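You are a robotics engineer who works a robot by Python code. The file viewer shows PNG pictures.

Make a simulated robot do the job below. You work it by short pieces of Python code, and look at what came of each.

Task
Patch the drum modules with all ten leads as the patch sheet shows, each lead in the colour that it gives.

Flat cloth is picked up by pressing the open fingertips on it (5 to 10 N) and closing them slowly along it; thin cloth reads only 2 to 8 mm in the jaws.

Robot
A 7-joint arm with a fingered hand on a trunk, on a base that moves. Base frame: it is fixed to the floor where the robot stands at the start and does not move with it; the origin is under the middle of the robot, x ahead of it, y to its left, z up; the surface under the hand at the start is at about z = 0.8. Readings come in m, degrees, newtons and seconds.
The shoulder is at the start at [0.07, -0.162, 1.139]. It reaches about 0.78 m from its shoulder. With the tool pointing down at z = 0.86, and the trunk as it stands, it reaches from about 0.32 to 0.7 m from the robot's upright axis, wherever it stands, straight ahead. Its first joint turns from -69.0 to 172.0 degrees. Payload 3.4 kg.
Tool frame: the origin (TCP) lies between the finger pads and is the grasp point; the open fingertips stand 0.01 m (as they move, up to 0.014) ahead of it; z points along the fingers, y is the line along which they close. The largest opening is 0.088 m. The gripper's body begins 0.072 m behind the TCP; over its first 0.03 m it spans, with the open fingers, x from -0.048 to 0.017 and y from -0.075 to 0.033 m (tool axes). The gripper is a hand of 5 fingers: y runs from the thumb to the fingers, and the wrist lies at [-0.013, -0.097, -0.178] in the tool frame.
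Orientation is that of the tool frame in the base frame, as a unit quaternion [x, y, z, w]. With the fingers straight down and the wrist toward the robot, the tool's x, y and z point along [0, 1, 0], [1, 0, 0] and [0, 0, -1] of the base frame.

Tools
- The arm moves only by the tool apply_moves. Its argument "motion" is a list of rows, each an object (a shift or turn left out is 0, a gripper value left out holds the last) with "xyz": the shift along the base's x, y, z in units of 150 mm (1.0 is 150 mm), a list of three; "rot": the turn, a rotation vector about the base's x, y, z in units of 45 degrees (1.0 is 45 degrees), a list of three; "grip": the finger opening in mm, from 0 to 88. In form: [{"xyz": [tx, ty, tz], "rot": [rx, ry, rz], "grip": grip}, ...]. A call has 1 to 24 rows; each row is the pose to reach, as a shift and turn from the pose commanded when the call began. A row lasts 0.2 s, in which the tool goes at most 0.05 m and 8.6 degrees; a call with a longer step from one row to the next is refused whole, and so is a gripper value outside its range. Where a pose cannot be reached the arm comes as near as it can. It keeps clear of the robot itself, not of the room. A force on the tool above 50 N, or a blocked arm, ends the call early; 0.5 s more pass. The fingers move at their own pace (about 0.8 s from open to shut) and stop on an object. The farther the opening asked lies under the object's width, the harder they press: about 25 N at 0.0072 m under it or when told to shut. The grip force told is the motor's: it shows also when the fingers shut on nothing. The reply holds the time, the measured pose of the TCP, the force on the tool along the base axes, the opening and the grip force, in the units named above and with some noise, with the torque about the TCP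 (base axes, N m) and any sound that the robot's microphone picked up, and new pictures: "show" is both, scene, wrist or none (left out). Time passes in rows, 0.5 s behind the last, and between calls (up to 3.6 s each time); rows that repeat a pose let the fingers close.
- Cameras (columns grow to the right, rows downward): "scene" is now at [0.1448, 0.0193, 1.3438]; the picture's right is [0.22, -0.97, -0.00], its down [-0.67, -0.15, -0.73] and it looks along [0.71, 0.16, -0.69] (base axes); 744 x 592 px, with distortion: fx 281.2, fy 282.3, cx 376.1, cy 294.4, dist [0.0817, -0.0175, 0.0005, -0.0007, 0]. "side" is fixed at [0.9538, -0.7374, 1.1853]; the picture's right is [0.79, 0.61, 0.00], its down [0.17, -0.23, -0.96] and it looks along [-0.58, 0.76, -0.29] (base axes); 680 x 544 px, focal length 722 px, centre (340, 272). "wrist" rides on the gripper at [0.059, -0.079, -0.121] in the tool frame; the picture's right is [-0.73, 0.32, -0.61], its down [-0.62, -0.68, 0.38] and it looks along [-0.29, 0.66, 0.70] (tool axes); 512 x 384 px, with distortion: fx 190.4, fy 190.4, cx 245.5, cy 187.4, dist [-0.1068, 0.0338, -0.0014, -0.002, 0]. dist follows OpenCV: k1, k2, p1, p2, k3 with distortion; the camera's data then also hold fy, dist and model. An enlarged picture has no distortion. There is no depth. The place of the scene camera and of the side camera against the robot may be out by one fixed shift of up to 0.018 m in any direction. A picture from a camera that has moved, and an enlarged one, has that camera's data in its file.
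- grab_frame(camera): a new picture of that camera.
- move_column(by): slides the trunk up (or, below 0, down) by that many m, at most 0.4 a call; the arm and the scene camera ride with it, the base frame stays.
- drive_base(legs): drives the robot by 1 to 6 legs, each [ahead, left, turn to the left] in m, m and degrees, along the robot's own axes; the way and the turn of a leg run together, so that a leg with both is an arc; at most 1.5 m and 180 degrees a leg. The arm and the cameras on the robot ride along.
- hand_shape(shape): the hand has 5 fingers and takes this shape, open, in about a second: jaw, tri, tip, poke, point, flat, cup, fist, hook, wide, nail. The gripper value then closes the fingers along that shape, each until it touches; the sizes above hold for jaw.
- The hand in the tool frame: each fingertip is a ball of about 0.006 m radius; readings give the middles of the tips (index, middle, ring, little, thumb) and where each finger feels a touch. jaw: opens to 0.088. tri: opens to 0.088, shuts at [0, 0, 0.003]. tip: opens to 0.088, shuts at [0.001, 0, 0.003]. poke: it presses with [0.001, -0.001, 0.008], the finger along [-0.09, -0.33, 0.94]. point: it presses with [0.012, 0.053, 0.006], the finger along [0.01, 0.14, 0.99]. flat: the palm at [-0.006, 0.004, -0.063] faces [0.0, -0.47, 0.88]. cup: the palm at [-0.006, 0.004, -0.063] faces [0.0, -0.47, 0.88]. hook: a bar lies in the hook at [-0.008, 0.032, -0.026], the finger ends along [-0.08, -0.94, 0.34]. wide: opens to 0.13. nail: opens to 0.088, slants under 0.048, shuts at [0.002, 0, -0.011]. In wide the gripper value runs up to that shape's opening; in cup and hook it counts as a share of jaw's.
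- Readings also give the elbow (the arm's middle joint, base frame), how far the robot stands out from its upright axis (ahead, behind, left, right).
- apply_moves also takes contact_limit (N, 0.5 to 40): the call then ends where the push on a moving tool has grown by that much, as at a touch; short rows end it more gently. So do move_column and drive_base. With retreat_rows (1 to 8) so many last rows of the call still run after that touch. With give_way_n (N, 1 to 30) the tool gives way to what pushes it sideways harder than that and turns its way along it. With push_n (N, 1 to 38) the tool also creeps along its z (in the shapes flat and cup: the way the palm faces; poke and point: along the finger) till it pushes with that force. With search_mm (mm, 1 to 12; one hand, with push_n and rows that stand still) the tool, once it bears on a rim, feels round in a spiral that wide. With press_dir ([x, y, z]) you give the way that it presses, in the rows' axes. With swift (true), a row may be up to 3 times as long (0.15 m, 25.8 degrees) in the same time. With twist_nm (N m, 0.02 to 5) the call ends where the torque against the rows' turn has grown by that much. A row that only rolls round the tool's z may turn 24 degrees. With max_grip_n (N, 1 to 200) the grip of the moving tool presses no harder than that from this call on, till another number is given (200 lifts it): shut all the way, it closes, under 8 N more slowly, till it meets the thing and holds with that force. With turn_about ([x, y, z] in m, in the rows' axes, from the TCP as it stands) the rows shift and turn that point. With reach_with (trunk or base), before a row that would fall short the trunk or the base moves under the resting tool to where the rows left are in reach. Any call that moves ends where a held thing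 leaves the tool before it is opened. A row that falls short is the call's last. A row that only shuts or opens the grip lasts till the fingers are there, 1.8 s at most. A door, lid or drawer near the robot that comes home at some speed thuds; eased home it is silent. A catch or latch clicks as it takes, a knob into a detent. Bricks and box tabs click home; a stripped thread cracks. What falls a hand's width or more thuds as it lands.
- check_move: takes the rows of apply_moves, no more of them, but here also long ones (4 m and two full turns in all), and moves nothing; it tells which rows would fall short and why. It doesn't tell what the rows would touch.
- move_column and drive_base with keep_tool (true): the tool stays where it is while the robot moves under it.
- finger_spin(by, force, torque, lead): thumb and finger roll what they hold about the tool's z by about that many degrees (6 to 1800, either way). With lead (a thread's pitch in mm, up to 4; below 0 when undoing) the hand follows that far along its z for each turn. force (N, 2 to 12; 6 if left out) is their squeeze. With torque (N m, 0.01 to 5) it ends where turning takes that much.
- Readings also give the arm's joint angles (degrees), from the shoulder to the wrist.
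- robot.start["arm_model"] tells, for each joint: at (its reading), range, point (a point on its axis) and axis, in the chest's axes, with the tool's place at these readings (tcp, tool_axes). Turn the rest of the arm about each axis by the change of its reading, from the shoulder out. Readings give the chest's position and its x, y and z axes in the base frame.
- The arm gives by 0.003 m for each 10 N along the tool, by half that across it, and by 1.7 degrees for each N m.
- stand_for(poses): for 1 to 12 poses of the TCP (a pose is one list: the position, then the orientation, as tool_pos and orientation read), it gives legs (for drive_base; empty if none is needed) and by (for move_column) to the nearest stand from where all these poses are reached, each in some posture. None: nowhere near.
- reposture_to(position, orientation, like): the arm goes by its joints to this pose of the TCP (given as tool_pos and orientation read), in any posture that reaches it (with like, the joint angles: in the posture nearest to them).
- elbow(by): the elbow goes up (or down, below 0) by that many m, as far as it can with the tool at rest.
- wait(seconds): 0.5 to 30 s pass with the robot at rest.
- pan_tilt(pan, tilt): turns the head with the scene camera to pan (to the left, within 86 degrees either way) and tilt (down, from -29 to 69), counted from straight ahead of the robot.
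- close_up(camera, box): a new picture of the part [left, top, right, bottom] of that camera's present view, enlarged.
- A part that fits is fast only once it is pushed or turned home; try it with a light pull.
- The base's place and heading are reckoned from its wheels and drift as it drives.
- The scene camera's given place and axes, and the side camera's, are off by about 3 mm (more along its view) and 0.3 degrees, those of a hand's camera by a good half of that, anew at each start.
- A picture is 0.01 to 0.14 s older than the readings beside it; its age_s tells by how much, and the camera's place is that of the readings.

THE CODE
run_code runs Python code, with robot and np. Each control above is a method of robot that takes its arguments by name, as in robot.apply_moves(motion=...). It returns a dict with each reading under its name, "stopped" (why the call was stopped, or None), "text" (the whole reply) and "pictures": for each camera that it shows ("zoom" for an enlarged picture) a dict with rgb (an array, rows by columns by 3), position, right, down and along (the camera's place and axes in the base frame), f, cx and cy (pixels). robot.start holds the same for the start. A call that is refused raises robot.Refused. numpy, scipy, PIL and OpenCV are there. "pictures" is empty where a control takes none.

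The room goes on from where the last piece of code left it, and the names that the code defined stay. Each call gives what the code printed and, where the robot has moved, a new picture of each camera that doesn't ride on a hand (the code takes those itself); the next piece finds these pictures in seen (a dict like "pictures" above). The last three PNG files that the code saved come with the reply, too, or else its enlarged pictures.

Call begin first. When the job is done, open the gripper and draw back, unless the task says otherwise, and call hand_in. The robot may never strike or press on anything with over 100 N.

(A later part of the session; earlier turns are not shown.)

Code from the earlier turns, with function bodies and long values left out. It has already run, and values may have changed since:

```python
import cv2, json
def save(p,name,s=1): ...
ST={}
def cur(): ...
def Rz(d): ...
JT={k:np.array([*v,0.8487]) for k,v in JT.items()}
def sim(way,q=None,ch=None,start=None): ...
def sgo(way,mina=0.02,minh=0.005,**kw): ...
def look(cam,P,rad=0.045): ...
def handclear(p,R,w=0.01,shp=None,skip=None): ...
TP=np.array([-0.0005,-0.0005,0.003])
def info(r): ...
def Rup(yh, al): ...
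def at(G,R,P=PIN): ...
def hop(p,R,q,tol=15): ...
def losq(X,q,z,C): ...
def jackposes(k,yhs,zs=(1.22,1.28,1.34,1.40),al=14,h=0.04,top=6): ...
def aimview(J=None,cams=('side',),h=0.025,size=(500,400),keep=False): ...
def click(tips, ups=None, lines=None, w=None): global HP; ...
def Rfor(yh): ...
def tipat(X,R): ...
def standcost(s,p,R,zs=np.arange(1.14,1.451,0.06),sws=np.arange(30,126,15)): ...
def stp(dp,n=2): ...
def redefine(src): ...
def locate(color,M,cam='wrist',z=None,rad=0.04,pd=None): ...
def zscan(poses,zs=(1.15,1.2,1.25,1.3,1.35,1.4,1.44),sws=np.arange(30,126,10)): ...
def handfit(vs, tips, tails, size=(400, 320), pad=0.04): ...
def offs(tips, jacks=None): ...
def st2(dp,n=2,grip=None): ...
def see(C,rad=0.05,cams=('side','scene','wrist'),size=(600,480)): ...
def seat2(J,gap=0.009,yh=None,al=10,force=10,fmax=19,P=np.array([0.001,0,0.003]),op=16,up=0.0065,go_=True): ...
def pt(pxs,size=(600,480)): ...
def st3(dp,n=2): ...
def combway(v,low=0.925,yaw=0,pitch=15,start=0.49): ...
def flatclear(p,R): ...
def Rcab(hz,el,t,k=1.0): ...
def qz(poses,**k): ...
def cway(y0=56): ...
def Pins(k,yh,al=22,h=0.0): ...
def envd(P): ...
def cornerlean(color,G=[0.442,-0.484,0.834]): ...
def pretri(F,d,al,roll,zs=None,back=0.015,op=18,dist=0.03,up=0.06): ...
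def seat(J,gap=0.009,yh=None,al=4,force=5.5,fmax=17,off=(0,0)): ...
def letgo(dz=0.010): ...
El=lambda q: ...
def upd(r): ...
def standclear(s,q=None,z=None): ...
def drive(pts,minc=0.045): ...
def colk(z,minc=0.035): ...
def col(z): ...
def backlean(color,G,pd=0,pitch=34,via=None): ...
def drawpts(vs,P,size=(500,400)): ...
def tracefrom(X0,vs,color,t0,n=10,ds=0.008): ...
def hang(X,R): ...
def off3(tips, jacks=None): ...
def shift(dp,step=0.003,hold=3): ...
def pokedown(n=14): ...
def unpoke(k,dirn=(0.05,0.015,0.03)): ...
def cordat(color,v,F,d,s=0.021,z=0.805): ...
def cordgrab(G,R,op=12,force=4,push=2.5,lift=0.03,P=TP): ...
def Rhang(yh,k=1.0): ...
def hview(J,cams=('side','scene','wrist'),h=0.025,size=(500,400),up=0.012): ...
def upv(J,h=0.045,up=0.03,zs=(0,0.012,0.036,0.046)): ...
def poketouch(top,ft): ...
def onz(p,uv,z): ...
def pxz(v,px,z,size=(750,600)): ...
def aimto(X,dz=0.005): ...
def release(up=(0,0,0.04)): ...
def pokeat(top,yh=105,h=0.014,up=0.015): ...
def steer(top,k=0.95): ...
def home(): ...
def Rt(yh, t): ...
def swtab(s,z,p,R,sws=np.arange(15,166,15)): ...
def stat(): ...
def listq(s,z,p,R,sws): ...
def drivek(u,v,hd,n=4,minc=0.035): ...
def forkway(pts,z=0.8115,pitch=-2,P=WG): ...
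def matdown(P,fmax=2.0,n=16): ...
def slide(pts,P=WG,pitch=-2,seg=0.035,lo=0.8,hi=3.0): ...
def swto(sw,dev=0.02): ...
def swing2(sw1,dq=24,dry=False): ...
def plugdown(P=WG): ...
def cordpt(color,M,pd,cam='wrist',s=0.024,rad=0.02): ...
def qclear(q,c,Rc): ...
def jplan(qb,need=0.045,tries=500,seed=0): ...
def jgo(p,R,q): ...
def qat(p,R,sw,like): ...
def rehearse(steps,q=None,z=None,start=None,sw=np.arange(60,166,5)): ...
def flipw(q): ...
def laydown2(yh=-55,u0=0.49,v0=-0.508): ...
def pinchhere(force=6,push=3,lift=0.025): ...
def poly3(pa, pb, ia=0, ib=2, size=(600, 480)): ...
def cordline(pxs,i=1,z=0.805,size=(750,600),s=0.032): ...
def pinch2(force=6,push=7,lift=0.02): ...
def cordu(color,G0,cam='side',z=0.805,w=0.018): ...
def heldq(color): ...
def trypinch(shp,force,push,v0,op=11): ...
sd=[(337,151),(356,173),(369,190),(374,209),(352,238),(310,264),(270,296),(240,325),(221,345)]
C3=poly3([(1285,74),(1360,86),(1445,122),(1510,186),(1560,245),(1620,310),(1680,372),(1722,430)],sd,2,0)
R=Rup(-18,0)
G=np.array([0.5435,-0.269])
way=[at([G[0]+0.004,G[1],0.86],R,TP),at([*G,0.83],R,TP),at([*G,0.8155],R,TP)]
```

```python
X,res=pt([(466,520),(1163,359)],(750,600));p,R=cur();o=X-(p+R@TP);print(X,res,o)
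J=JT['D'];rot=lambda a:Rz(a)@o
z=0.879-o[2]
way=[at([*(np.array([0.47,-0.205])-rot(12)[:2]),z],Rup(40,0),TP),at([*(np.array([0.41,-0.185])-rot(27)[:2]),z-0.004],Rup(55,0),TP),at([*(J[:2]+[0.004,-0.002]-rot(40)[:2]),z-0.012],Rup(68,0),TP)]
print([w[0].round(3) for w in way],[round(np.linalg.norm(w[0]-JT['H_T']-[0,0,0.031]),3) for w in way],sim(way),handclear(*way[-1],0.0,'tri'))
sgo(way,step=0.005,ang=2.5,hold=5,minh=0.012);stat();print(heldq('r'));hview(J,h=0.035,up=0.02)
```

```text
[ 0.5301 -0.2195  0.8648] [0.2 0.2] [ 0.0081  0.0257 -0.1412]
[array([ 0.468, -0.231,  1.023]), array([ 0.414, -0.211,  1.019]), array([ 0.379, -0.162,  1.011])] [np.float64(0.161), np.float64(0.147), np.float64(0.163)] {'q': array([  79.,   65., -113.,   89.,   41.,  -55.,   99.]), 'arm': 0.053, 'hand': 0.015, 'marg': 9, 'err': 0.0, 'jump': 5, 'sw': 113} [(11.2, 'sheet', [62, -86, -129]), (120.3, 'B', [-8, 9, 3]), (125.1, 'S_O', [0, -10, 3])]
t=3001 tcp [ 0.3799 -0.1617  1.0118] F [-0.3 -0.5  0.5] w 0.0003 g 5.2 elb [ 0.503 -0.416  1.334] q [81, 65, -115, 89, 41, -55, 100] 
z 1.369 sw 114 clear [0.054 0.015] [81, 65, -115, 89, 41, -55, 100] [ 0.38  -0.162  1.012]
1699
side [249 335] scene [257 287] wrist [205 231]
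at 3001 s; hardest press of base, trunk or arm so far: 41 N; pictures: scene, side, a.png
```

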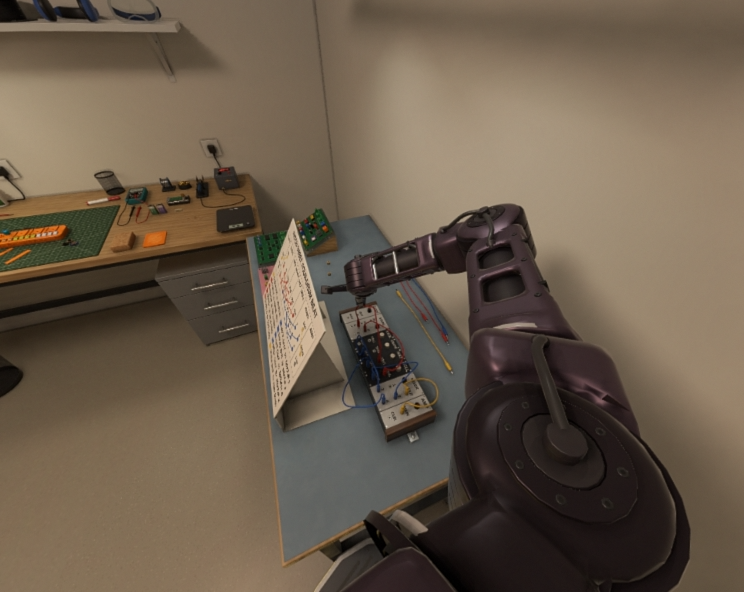

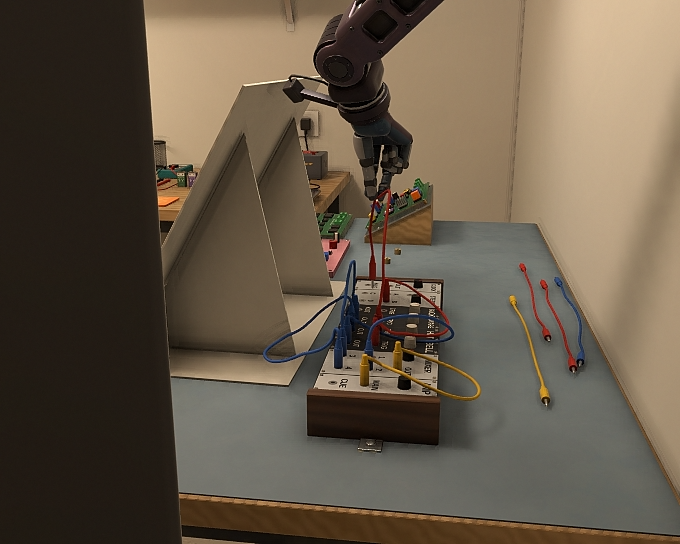

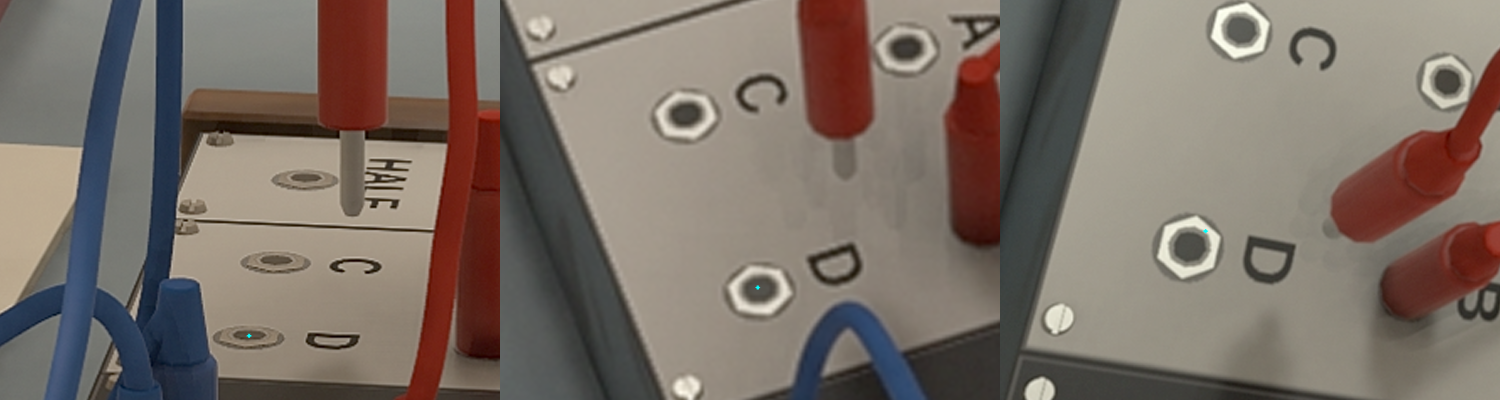

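```python
d=off3([(352,215),(345,177),(328,230)],[(249,335),(259,290),(188,246)])
p,R=ST['cmd'];X=p+R@TP;way=[at(X+[0,0,-0.003],Rup(92,0),TP),at(X+[-0.007,0.001,-0.009],Rup(92,0),TP)];print(sim(way),handclear(*way[-1],0,'tri')[0])
sgo(way,step=0.004,ang=2.5,hold=6,minh=0.012);print(heldq('r'));hview(J,h=0.025,up=0.012)
```

```text
tip - jack [14.2  1.2 18. ] [0.  0.1 0.1]
{'q': array([  81.,   67., -118.,   87.,   41.,  -35.,   79.]), 'arm': 0.063, 'hand': 0.022, 'marg': 29, 'err': 0.0, 'jump': 7, 'sw': 118} (37.7, 'sheet', [62, -86, -129])
t=3005 tcp [ 0.3717 -0.1618  1.0017] F [ 0.   0.4 -0.1] w 0.0003 g 4.8 elb [ 0.521 -0.43   1.332] q [80, 68, -116, 87, 41, -35, 78] 
1008
side [249 314] scene [256 273] wrist [206 225]
at 3005 s; hardest press of base, trunk or arm so far: 41 N; pictures: scene, side, a.png
```

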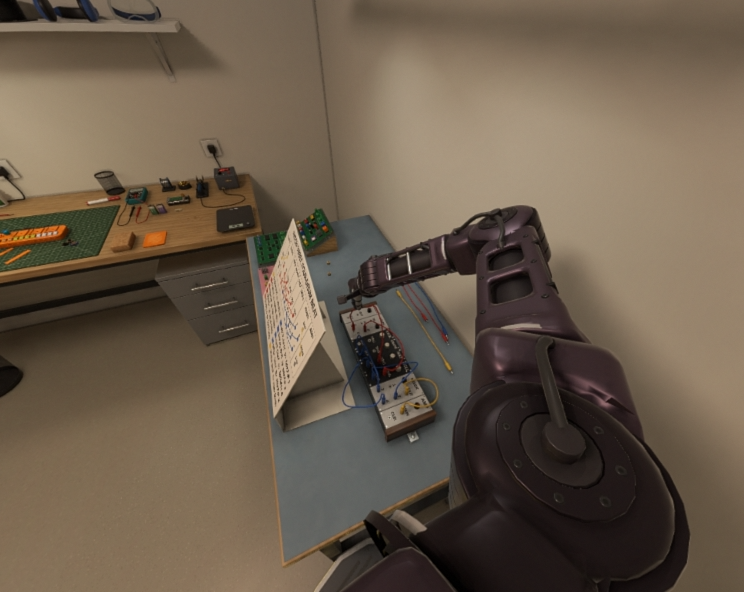

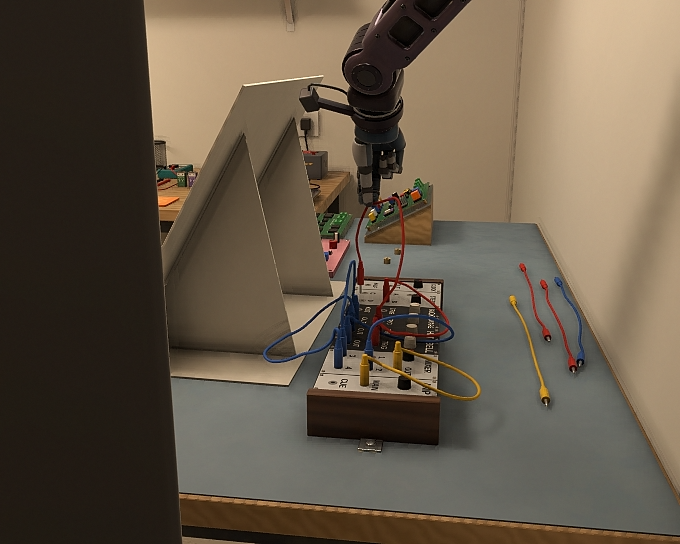

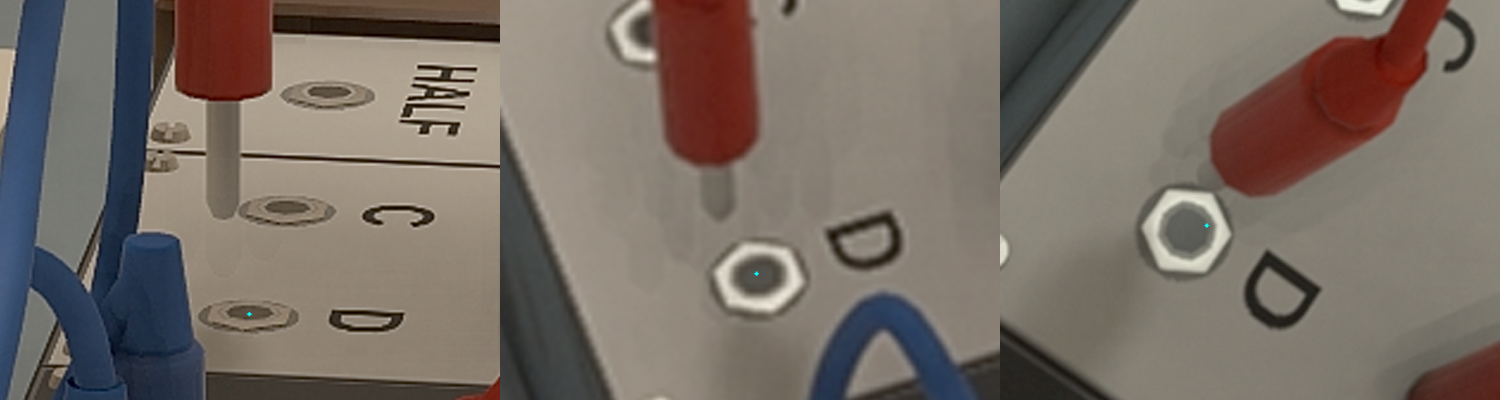

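```python
d=off3([(223,218),(219,218),(206,179)],[(249,314),(258,276),(186,231)])
shift([-d[0],-d[1],0.0025-d[2]],step=0.0012,hold=6);hview(J,h=0.018)
```

```text
tip - jack [-3.   1.7  9.3] [0.2 0.3 0.2]
side [248 358] scene [258 301] wrist [189 237]
at 3007 s; hardest press of base, trunk or arm so far: 41 N; pictures: scene, side, a.png
```

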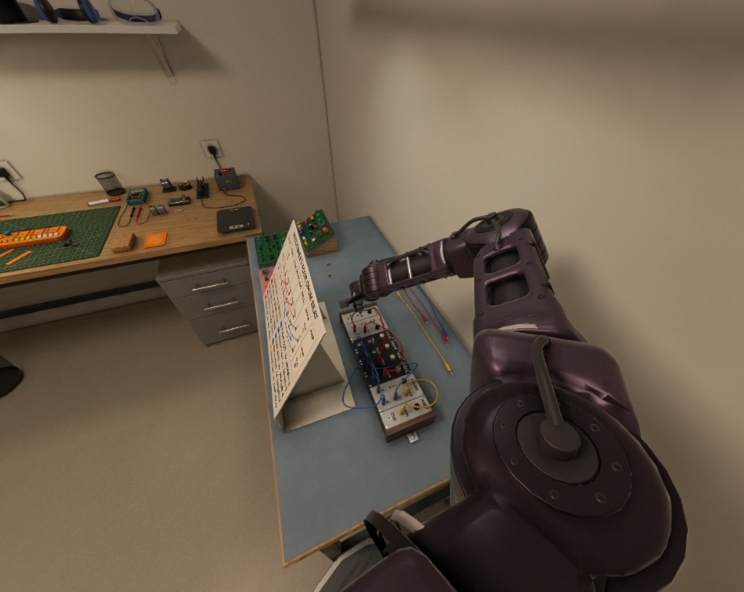

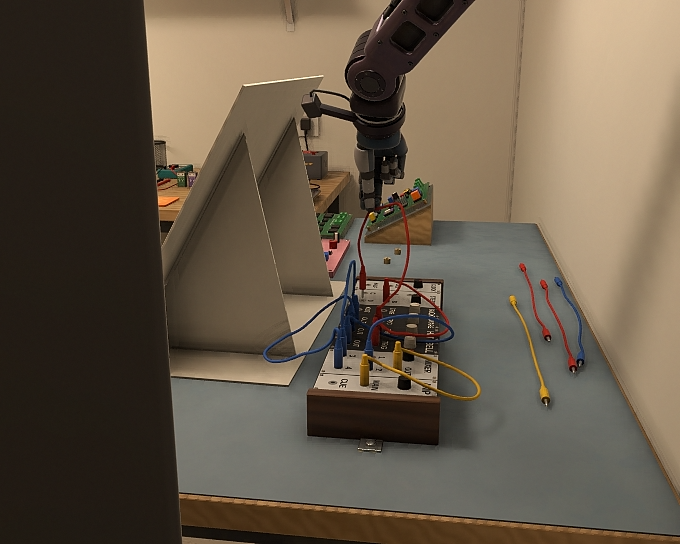

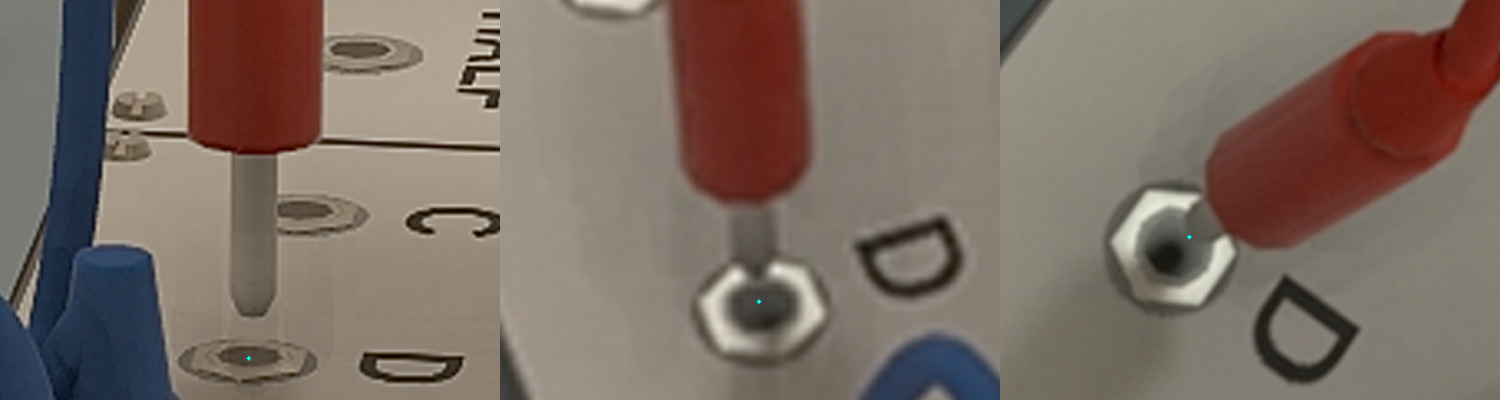

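```python
d=off3([(254,315),(257,275),(194,228)],[(248,357),(263,307),(172,246)])
shift([-d[0],-d[1],-0.001],step=0.001,hold=4);r=shift([0,0,-0.007],step=0.001);info(r);upv(J)
```

```text
tip - jack [0.1 0.9 2.8] [0.2 0.2 0. ]
w 0.0003 g 4.8 F [ 0.4 -0.6 -0. ] tips [[7.2, -0.9, 1.6], [-7.8, 3.7, 5.0], [-1.0, -3.8, 4.6]] touch [None, None, None]  
side [248 358] scene [258 301] wrist [187 238]
at 3011 s; hardest press of base, trunk or arm so far: 41 N; pictures: scene, side, a.png
```

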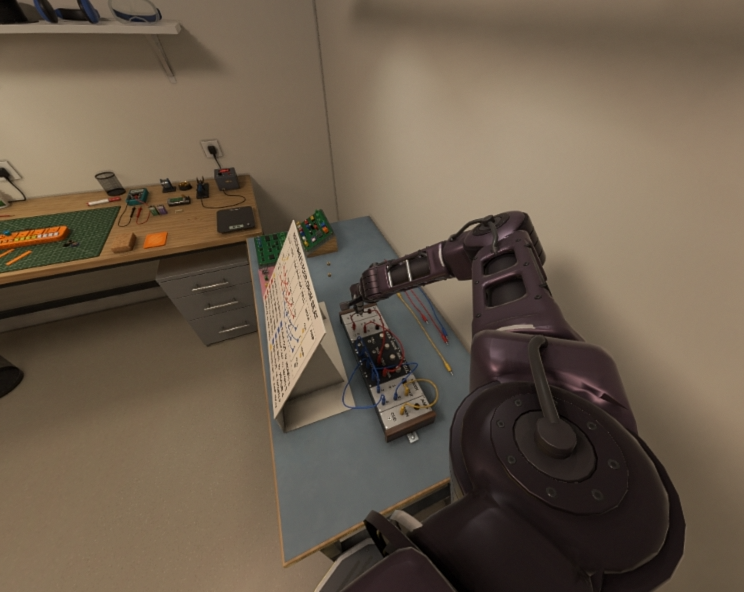

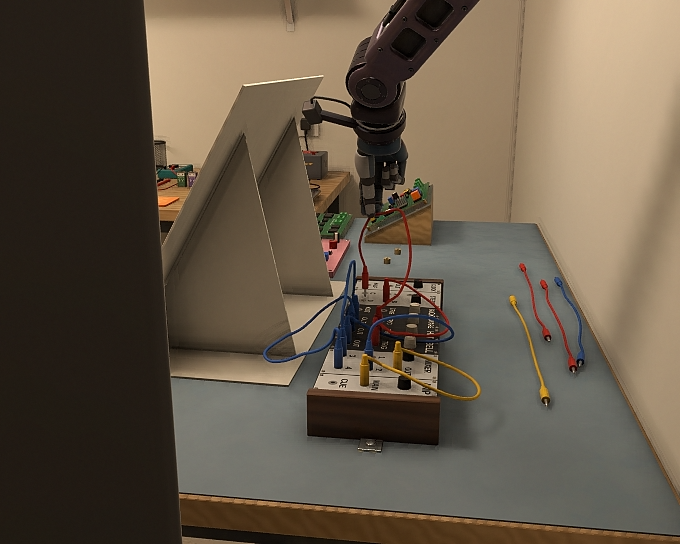

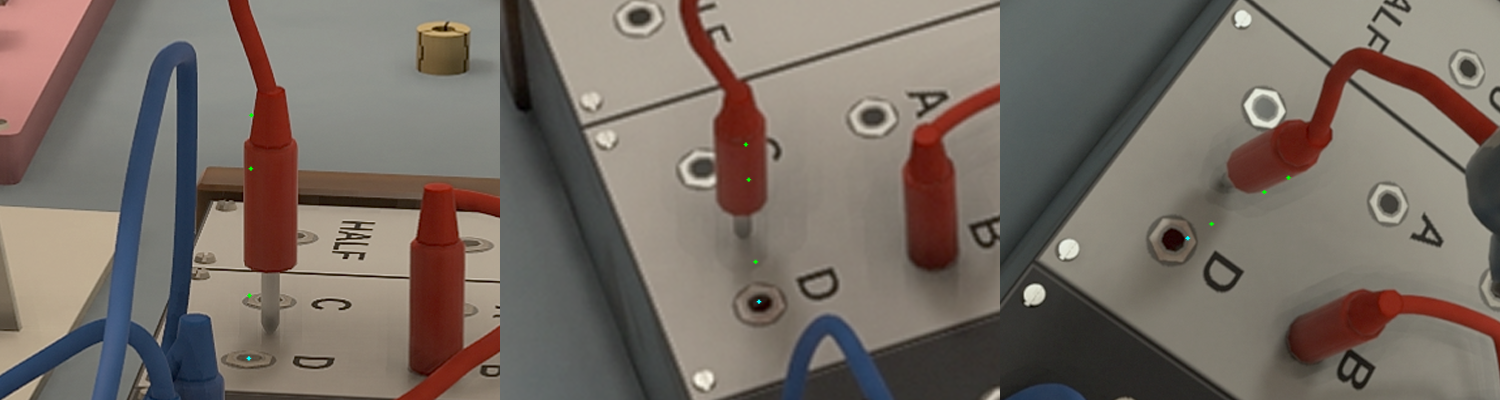

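```python
d=off3([(270,333),(243,238),(222,184)],[(248,358),(260,303),(172,240)])
shift([-d[0],-d[1],0.007-d[2]],step=0.0015,hold=8);print(heldq('r'));hview(J,h=0.022)
```

```text
tip - jack [ 2.  15.7 -0.4] [0.2 0.2 0.1]
1043
side [249 329] scene [257 283] wrist [196 234]
at 3015 s; hardest press of base, trunk or arm so far: 41 N; pictures: scene, side, a.png
```

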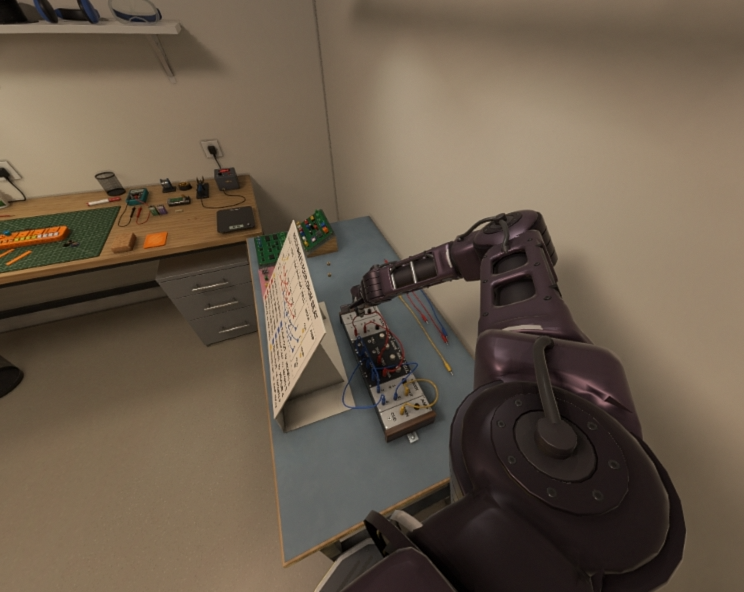

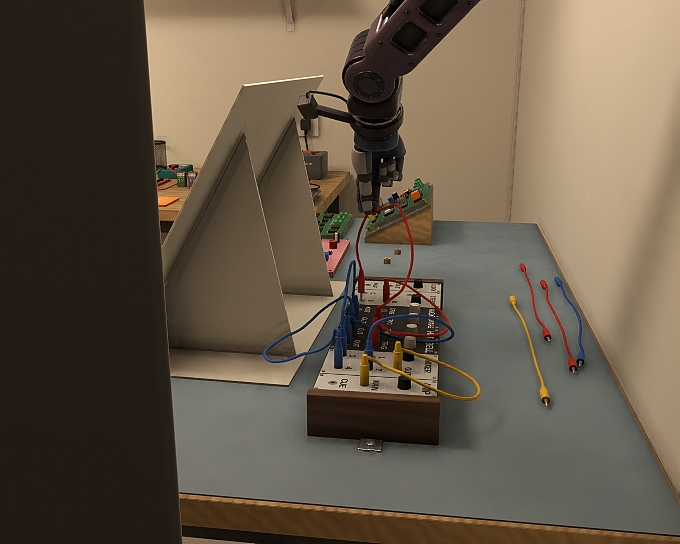

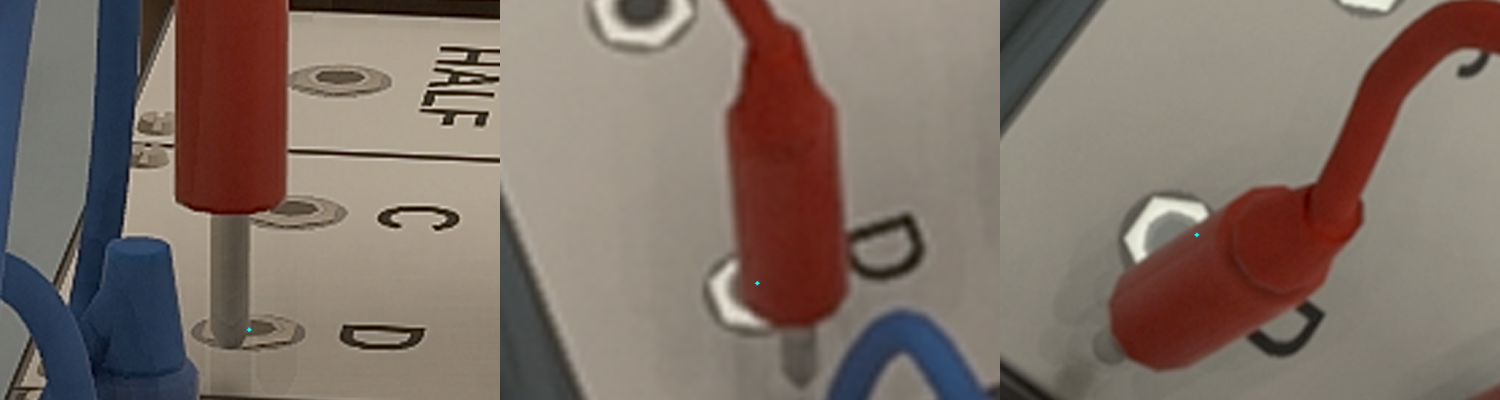

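```python
ims=[];C=J+[0,0,0.012]
for i in range(6):
    r=upd(robot.wait(seconds=0.7));v=look('scene',C,0.03);ims.append(cv2.resize(v['rgb'],(300,240)));print(r['clock'],end=' ')
save(np.hstack(ims),'b.png');hview(J,h=0.022)
```

```text
3015.7 3016.4 3017.1 3017.8 3018.5 3019.2 side [249 329] scene [257 283] wrist [196 234]
at 3019 s; hardest press of base, trunk or arm so far: 41 N; pictures: scene, side, b.png, a.png
```

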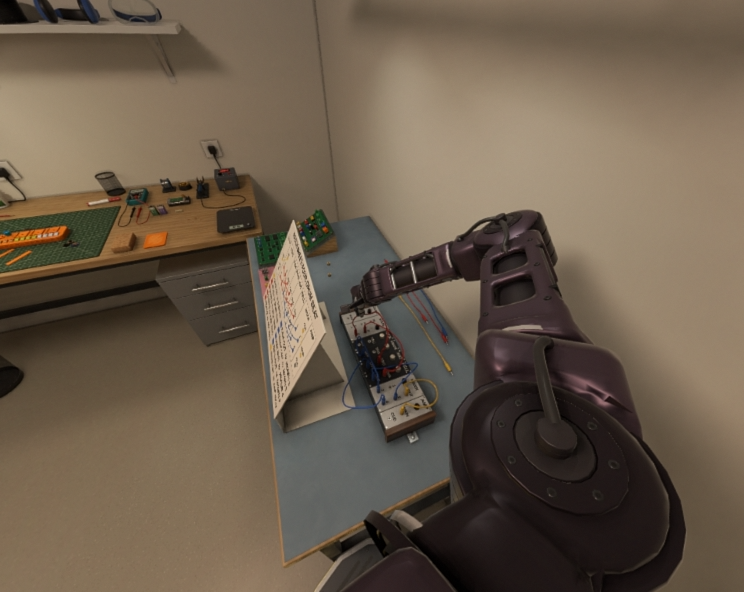

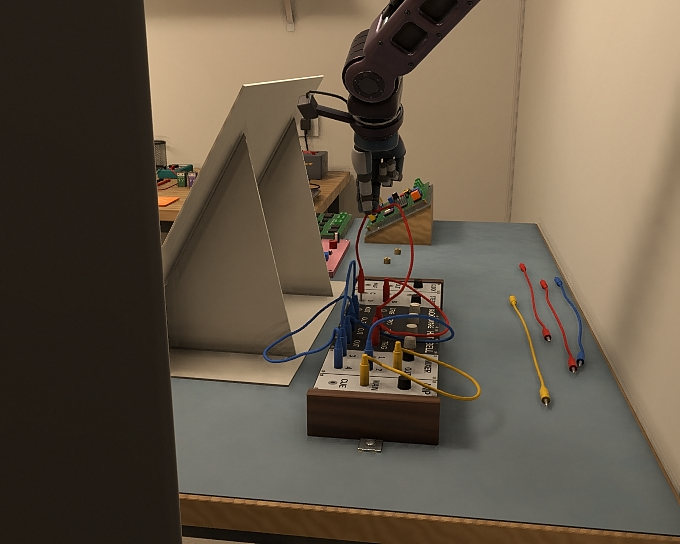

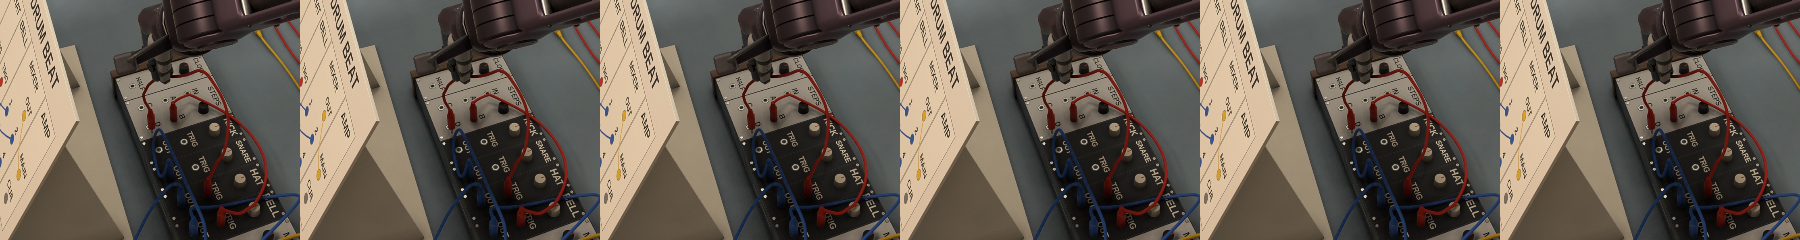

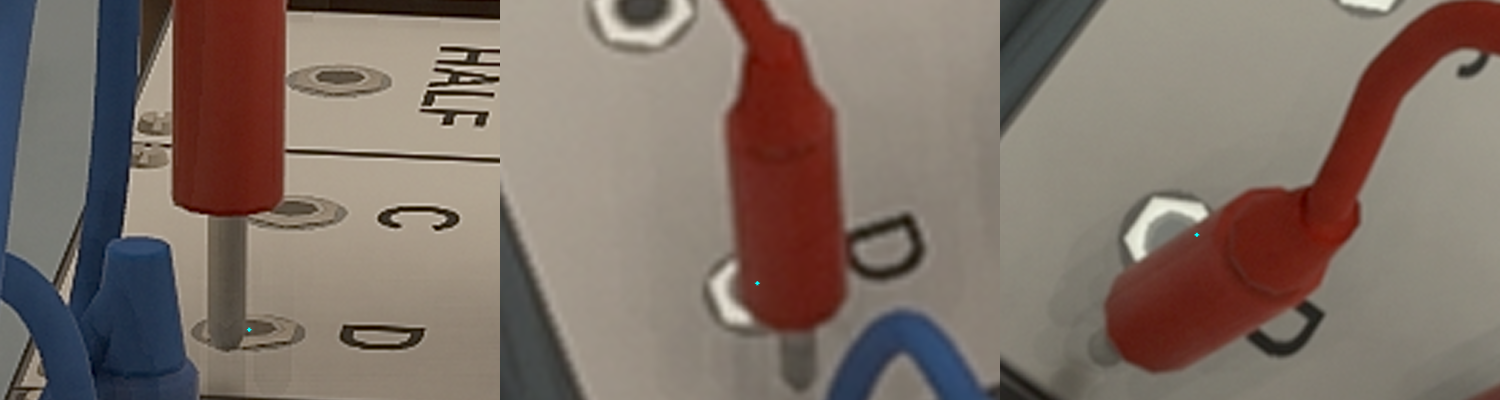

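```python
d=off3([(226,348),(299,389),(99,353)],[(249,329),(258,290),(171,239)])
shift([-d[0],-d[1],0.004-d[2]],step=0.0012,hold=6);hview(J,h=0.018)
```

```text
tip - jack [ -0.4 -13.6   2.8] [0.1 0.2 0.3]
side [248 358] scene [258 301] wrist [187 238]
at 3023 s; hardest press of base, trunk or arm so far: 41 N; pictures: scene, side, a.png
```

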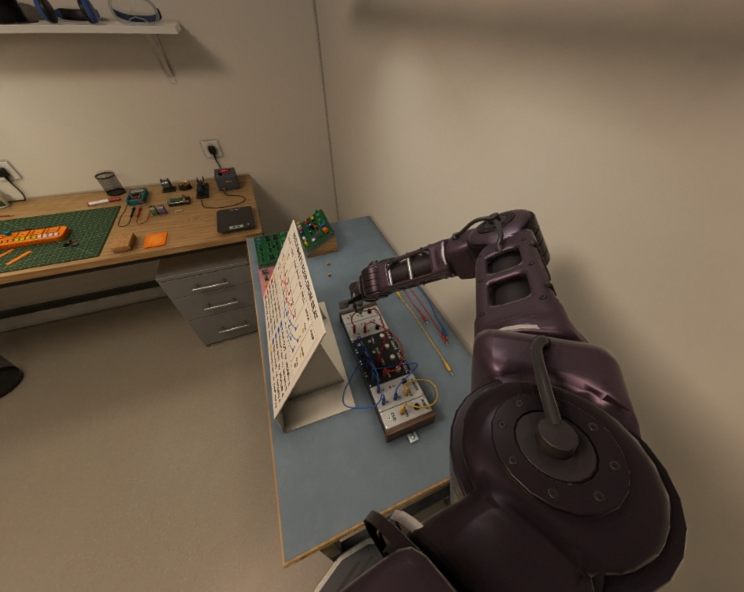

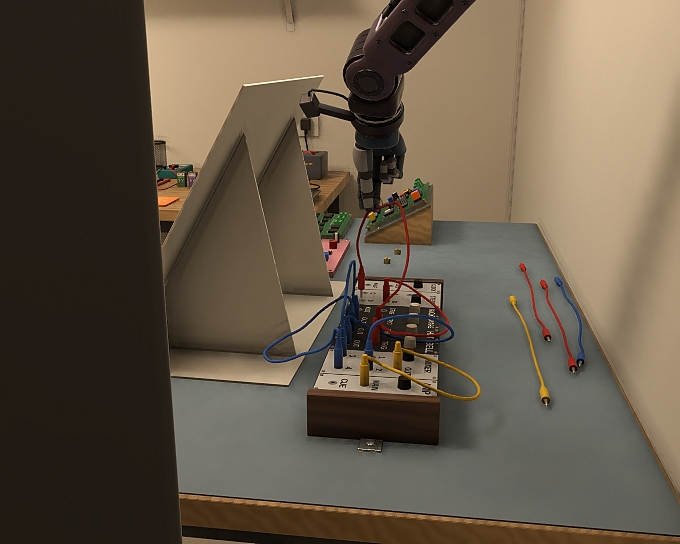

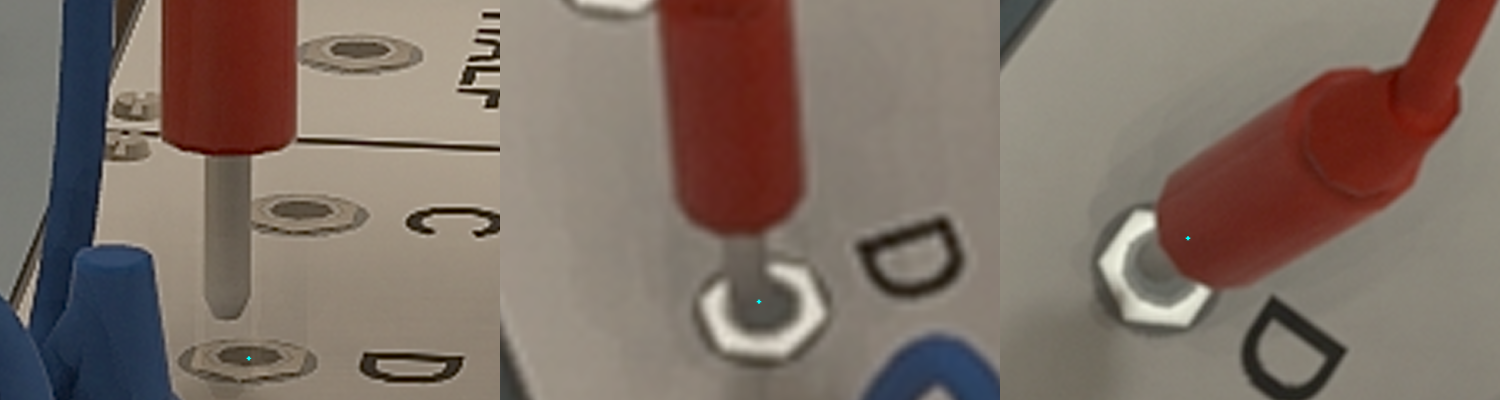

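```python
d=off3([(228,317),(248,305),None],[(248,357),(263,307),None])
shift([-d[0],-d[1],0.0012-d[2]],step=0.001,hold=6);hview(J,h=0.016,up=0.008)
```

```text
tip - jack [-1.4 -2.   3.6] [0.2 0.2]
side [249 318] scene [256 276] wrist [204 228]
at 3025 s; hardest press of base, trunk or arm so far: 41 N; pictures: scene, side, a.png
```

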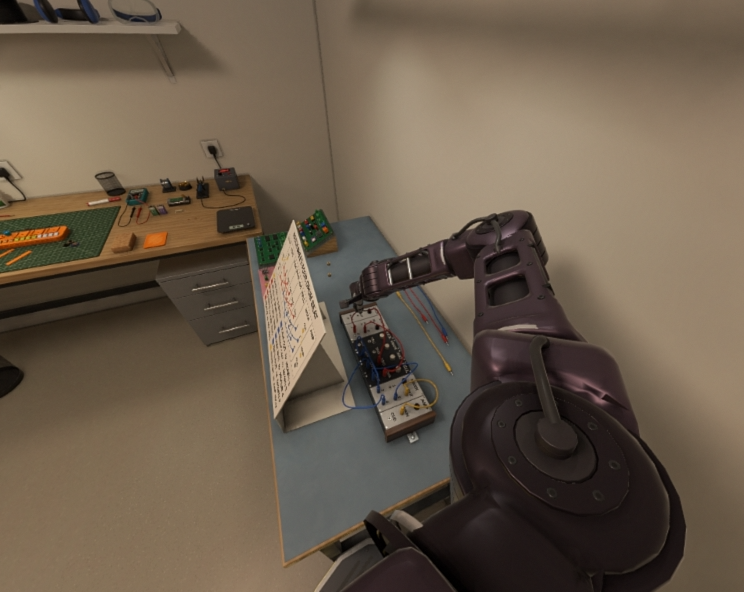

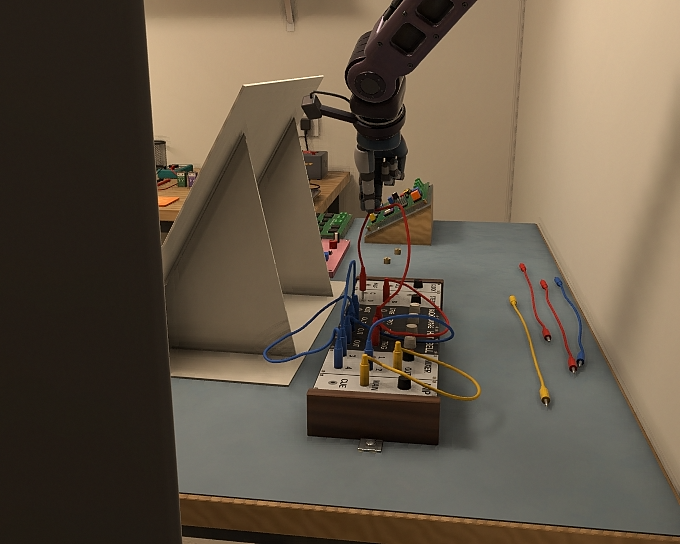

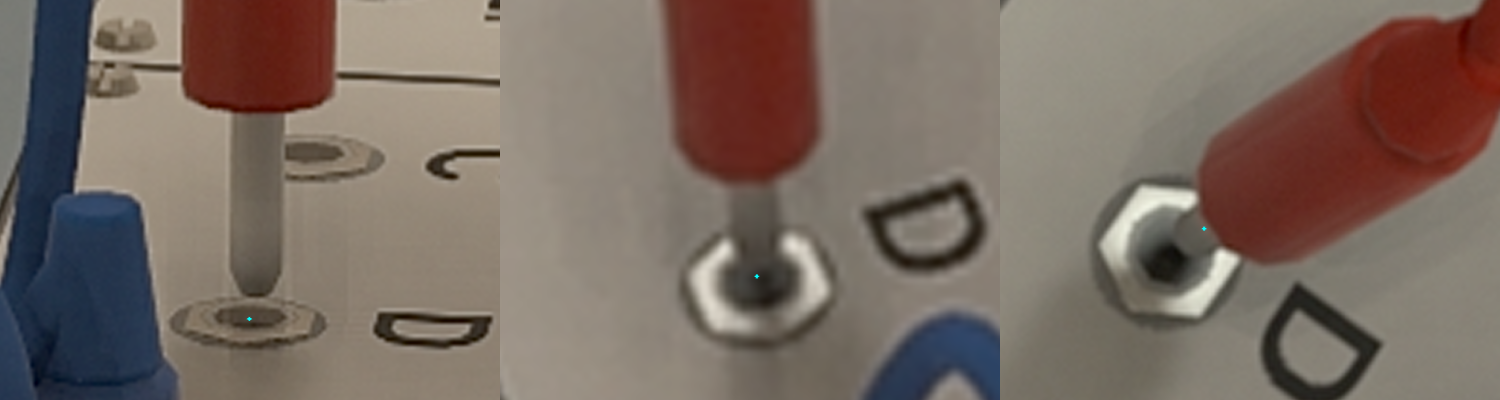

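```python
d=off3([(257,294),(257,266),(186,240)],[(249,317),(260,283),(170,250)])
shift([-d[0],-d[1],-0.0035],step=0.0006,hold=4);upv(J,h=0.035,up=0.022)
```

```text
tip - jack [0.2 0.6 1.3] [0.2 0.3 0. ]
side [249 349] scene [258 295] wrist [191 235]
at 3027 s; hardest press of base, trunk or arm so far: 41 N; pictures: scene, side, a.png
```

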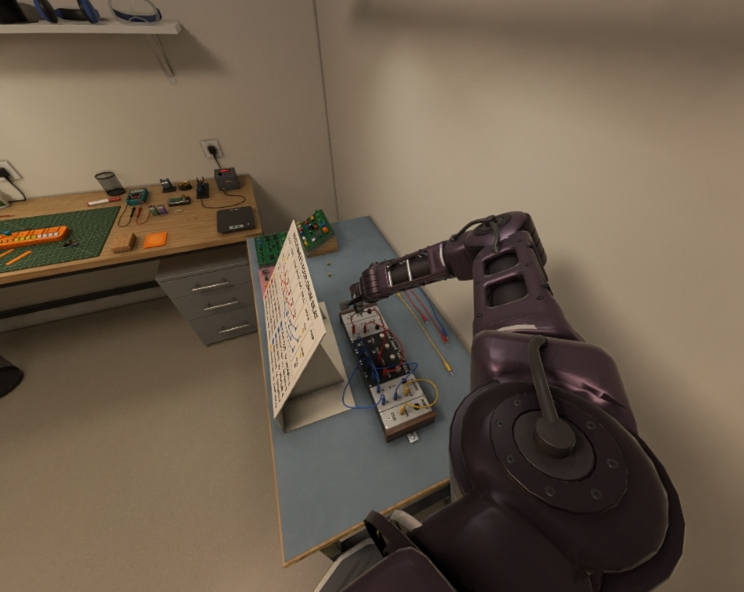

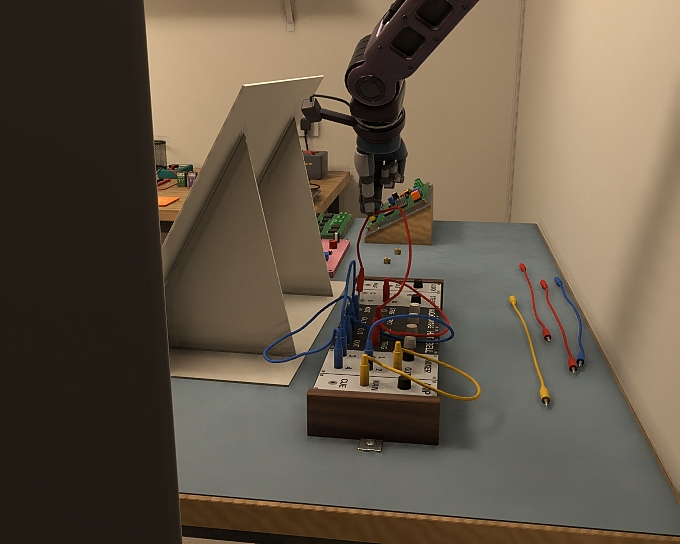

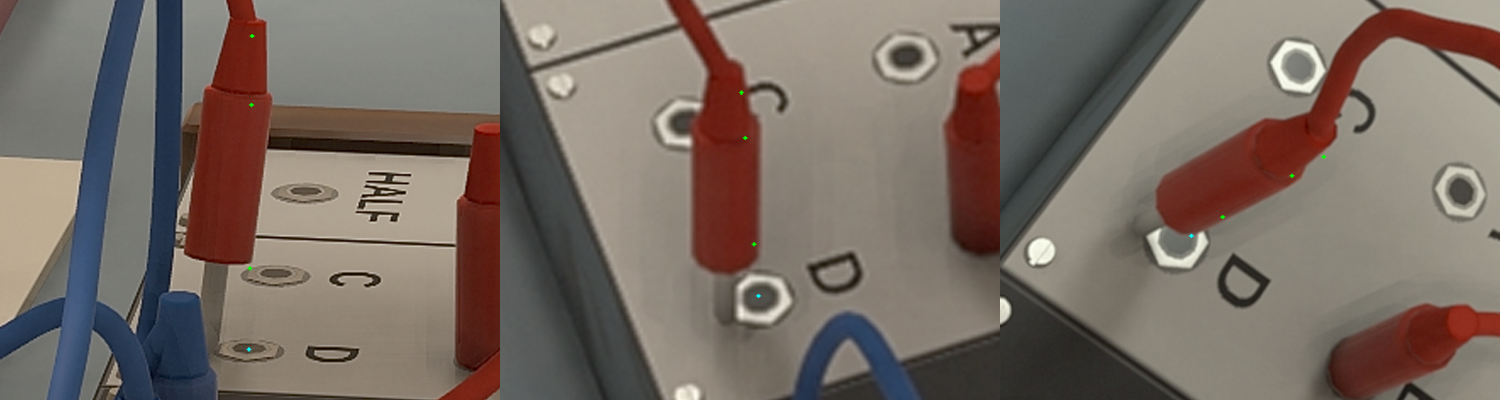

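```python
shift([0,0,0.004],step=0.0007,hold=8);print(heldq('r'));hview(J,h=0.016,up=0.008)
```

```text
972
side [249 318] scene [256 276] wrist [204 228]
at 3030 s; hardest press of base, trunk or arm so far: 41 N; pictures: scene, side, a.png
```

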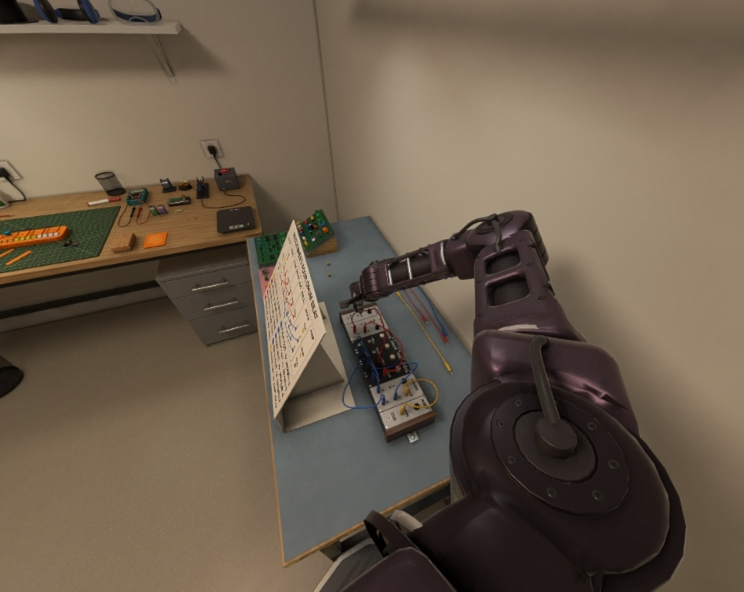

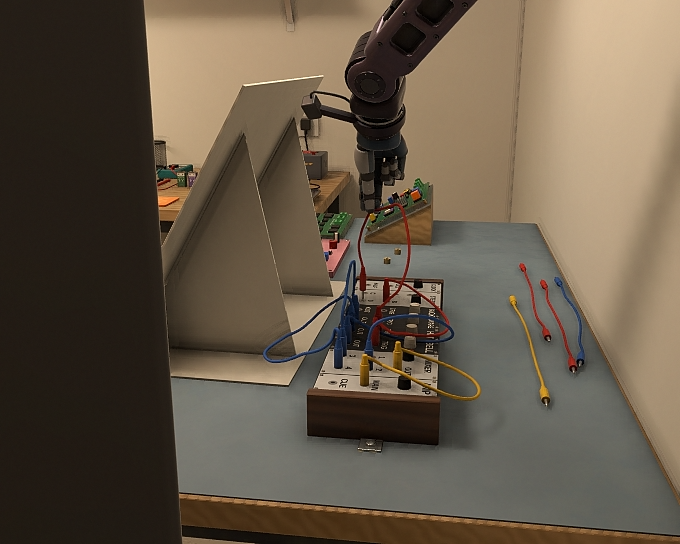

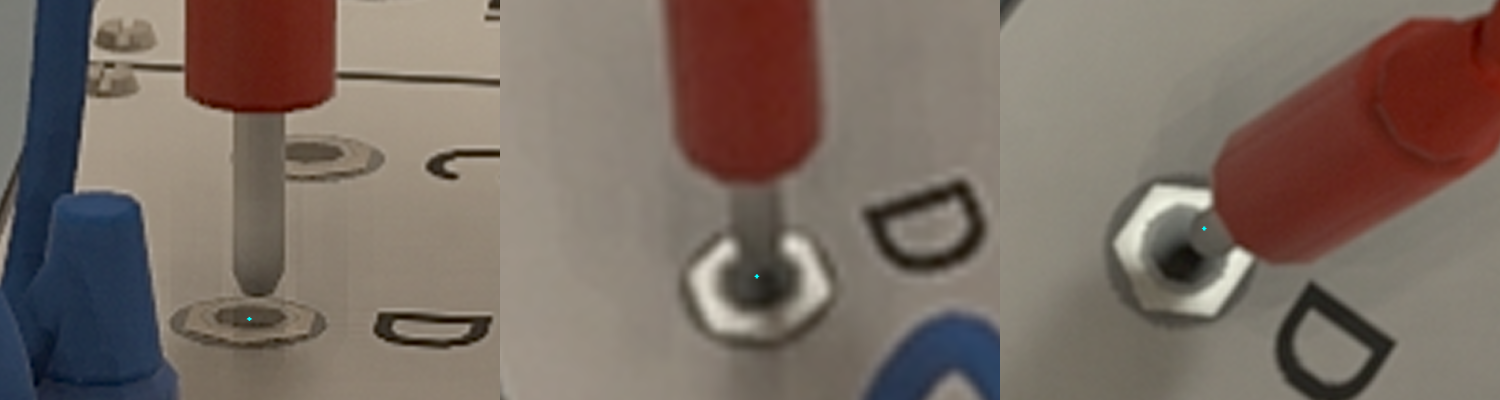

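```python
strips=[]
for dp in ([-0.0003,-0.0005,0],[0,0,-0.0007],[0,0,-0.0007],[0,0,-0.0007]):
    shift(dp,step=0.00025,hold=4);hview(J,h=0.012,up=0.005,size=(360,288));strips.append(np.vstack([a[2] for a in ST['av']]))
save(np.hstack(strips),'a.png')
```

```text
side [179 215] scene [184 190] wrist [152 161] 
side [179 215] scene [184 190] wrist [152 161] 
side [179 215] scene [184 190] wrist [152 161] 
side [179 215] scene [184 190] wrist [152 161]
at 3036 s; hardest press of base, trunk or arm so far: 41 N; pictures: scene, side, a.png
```

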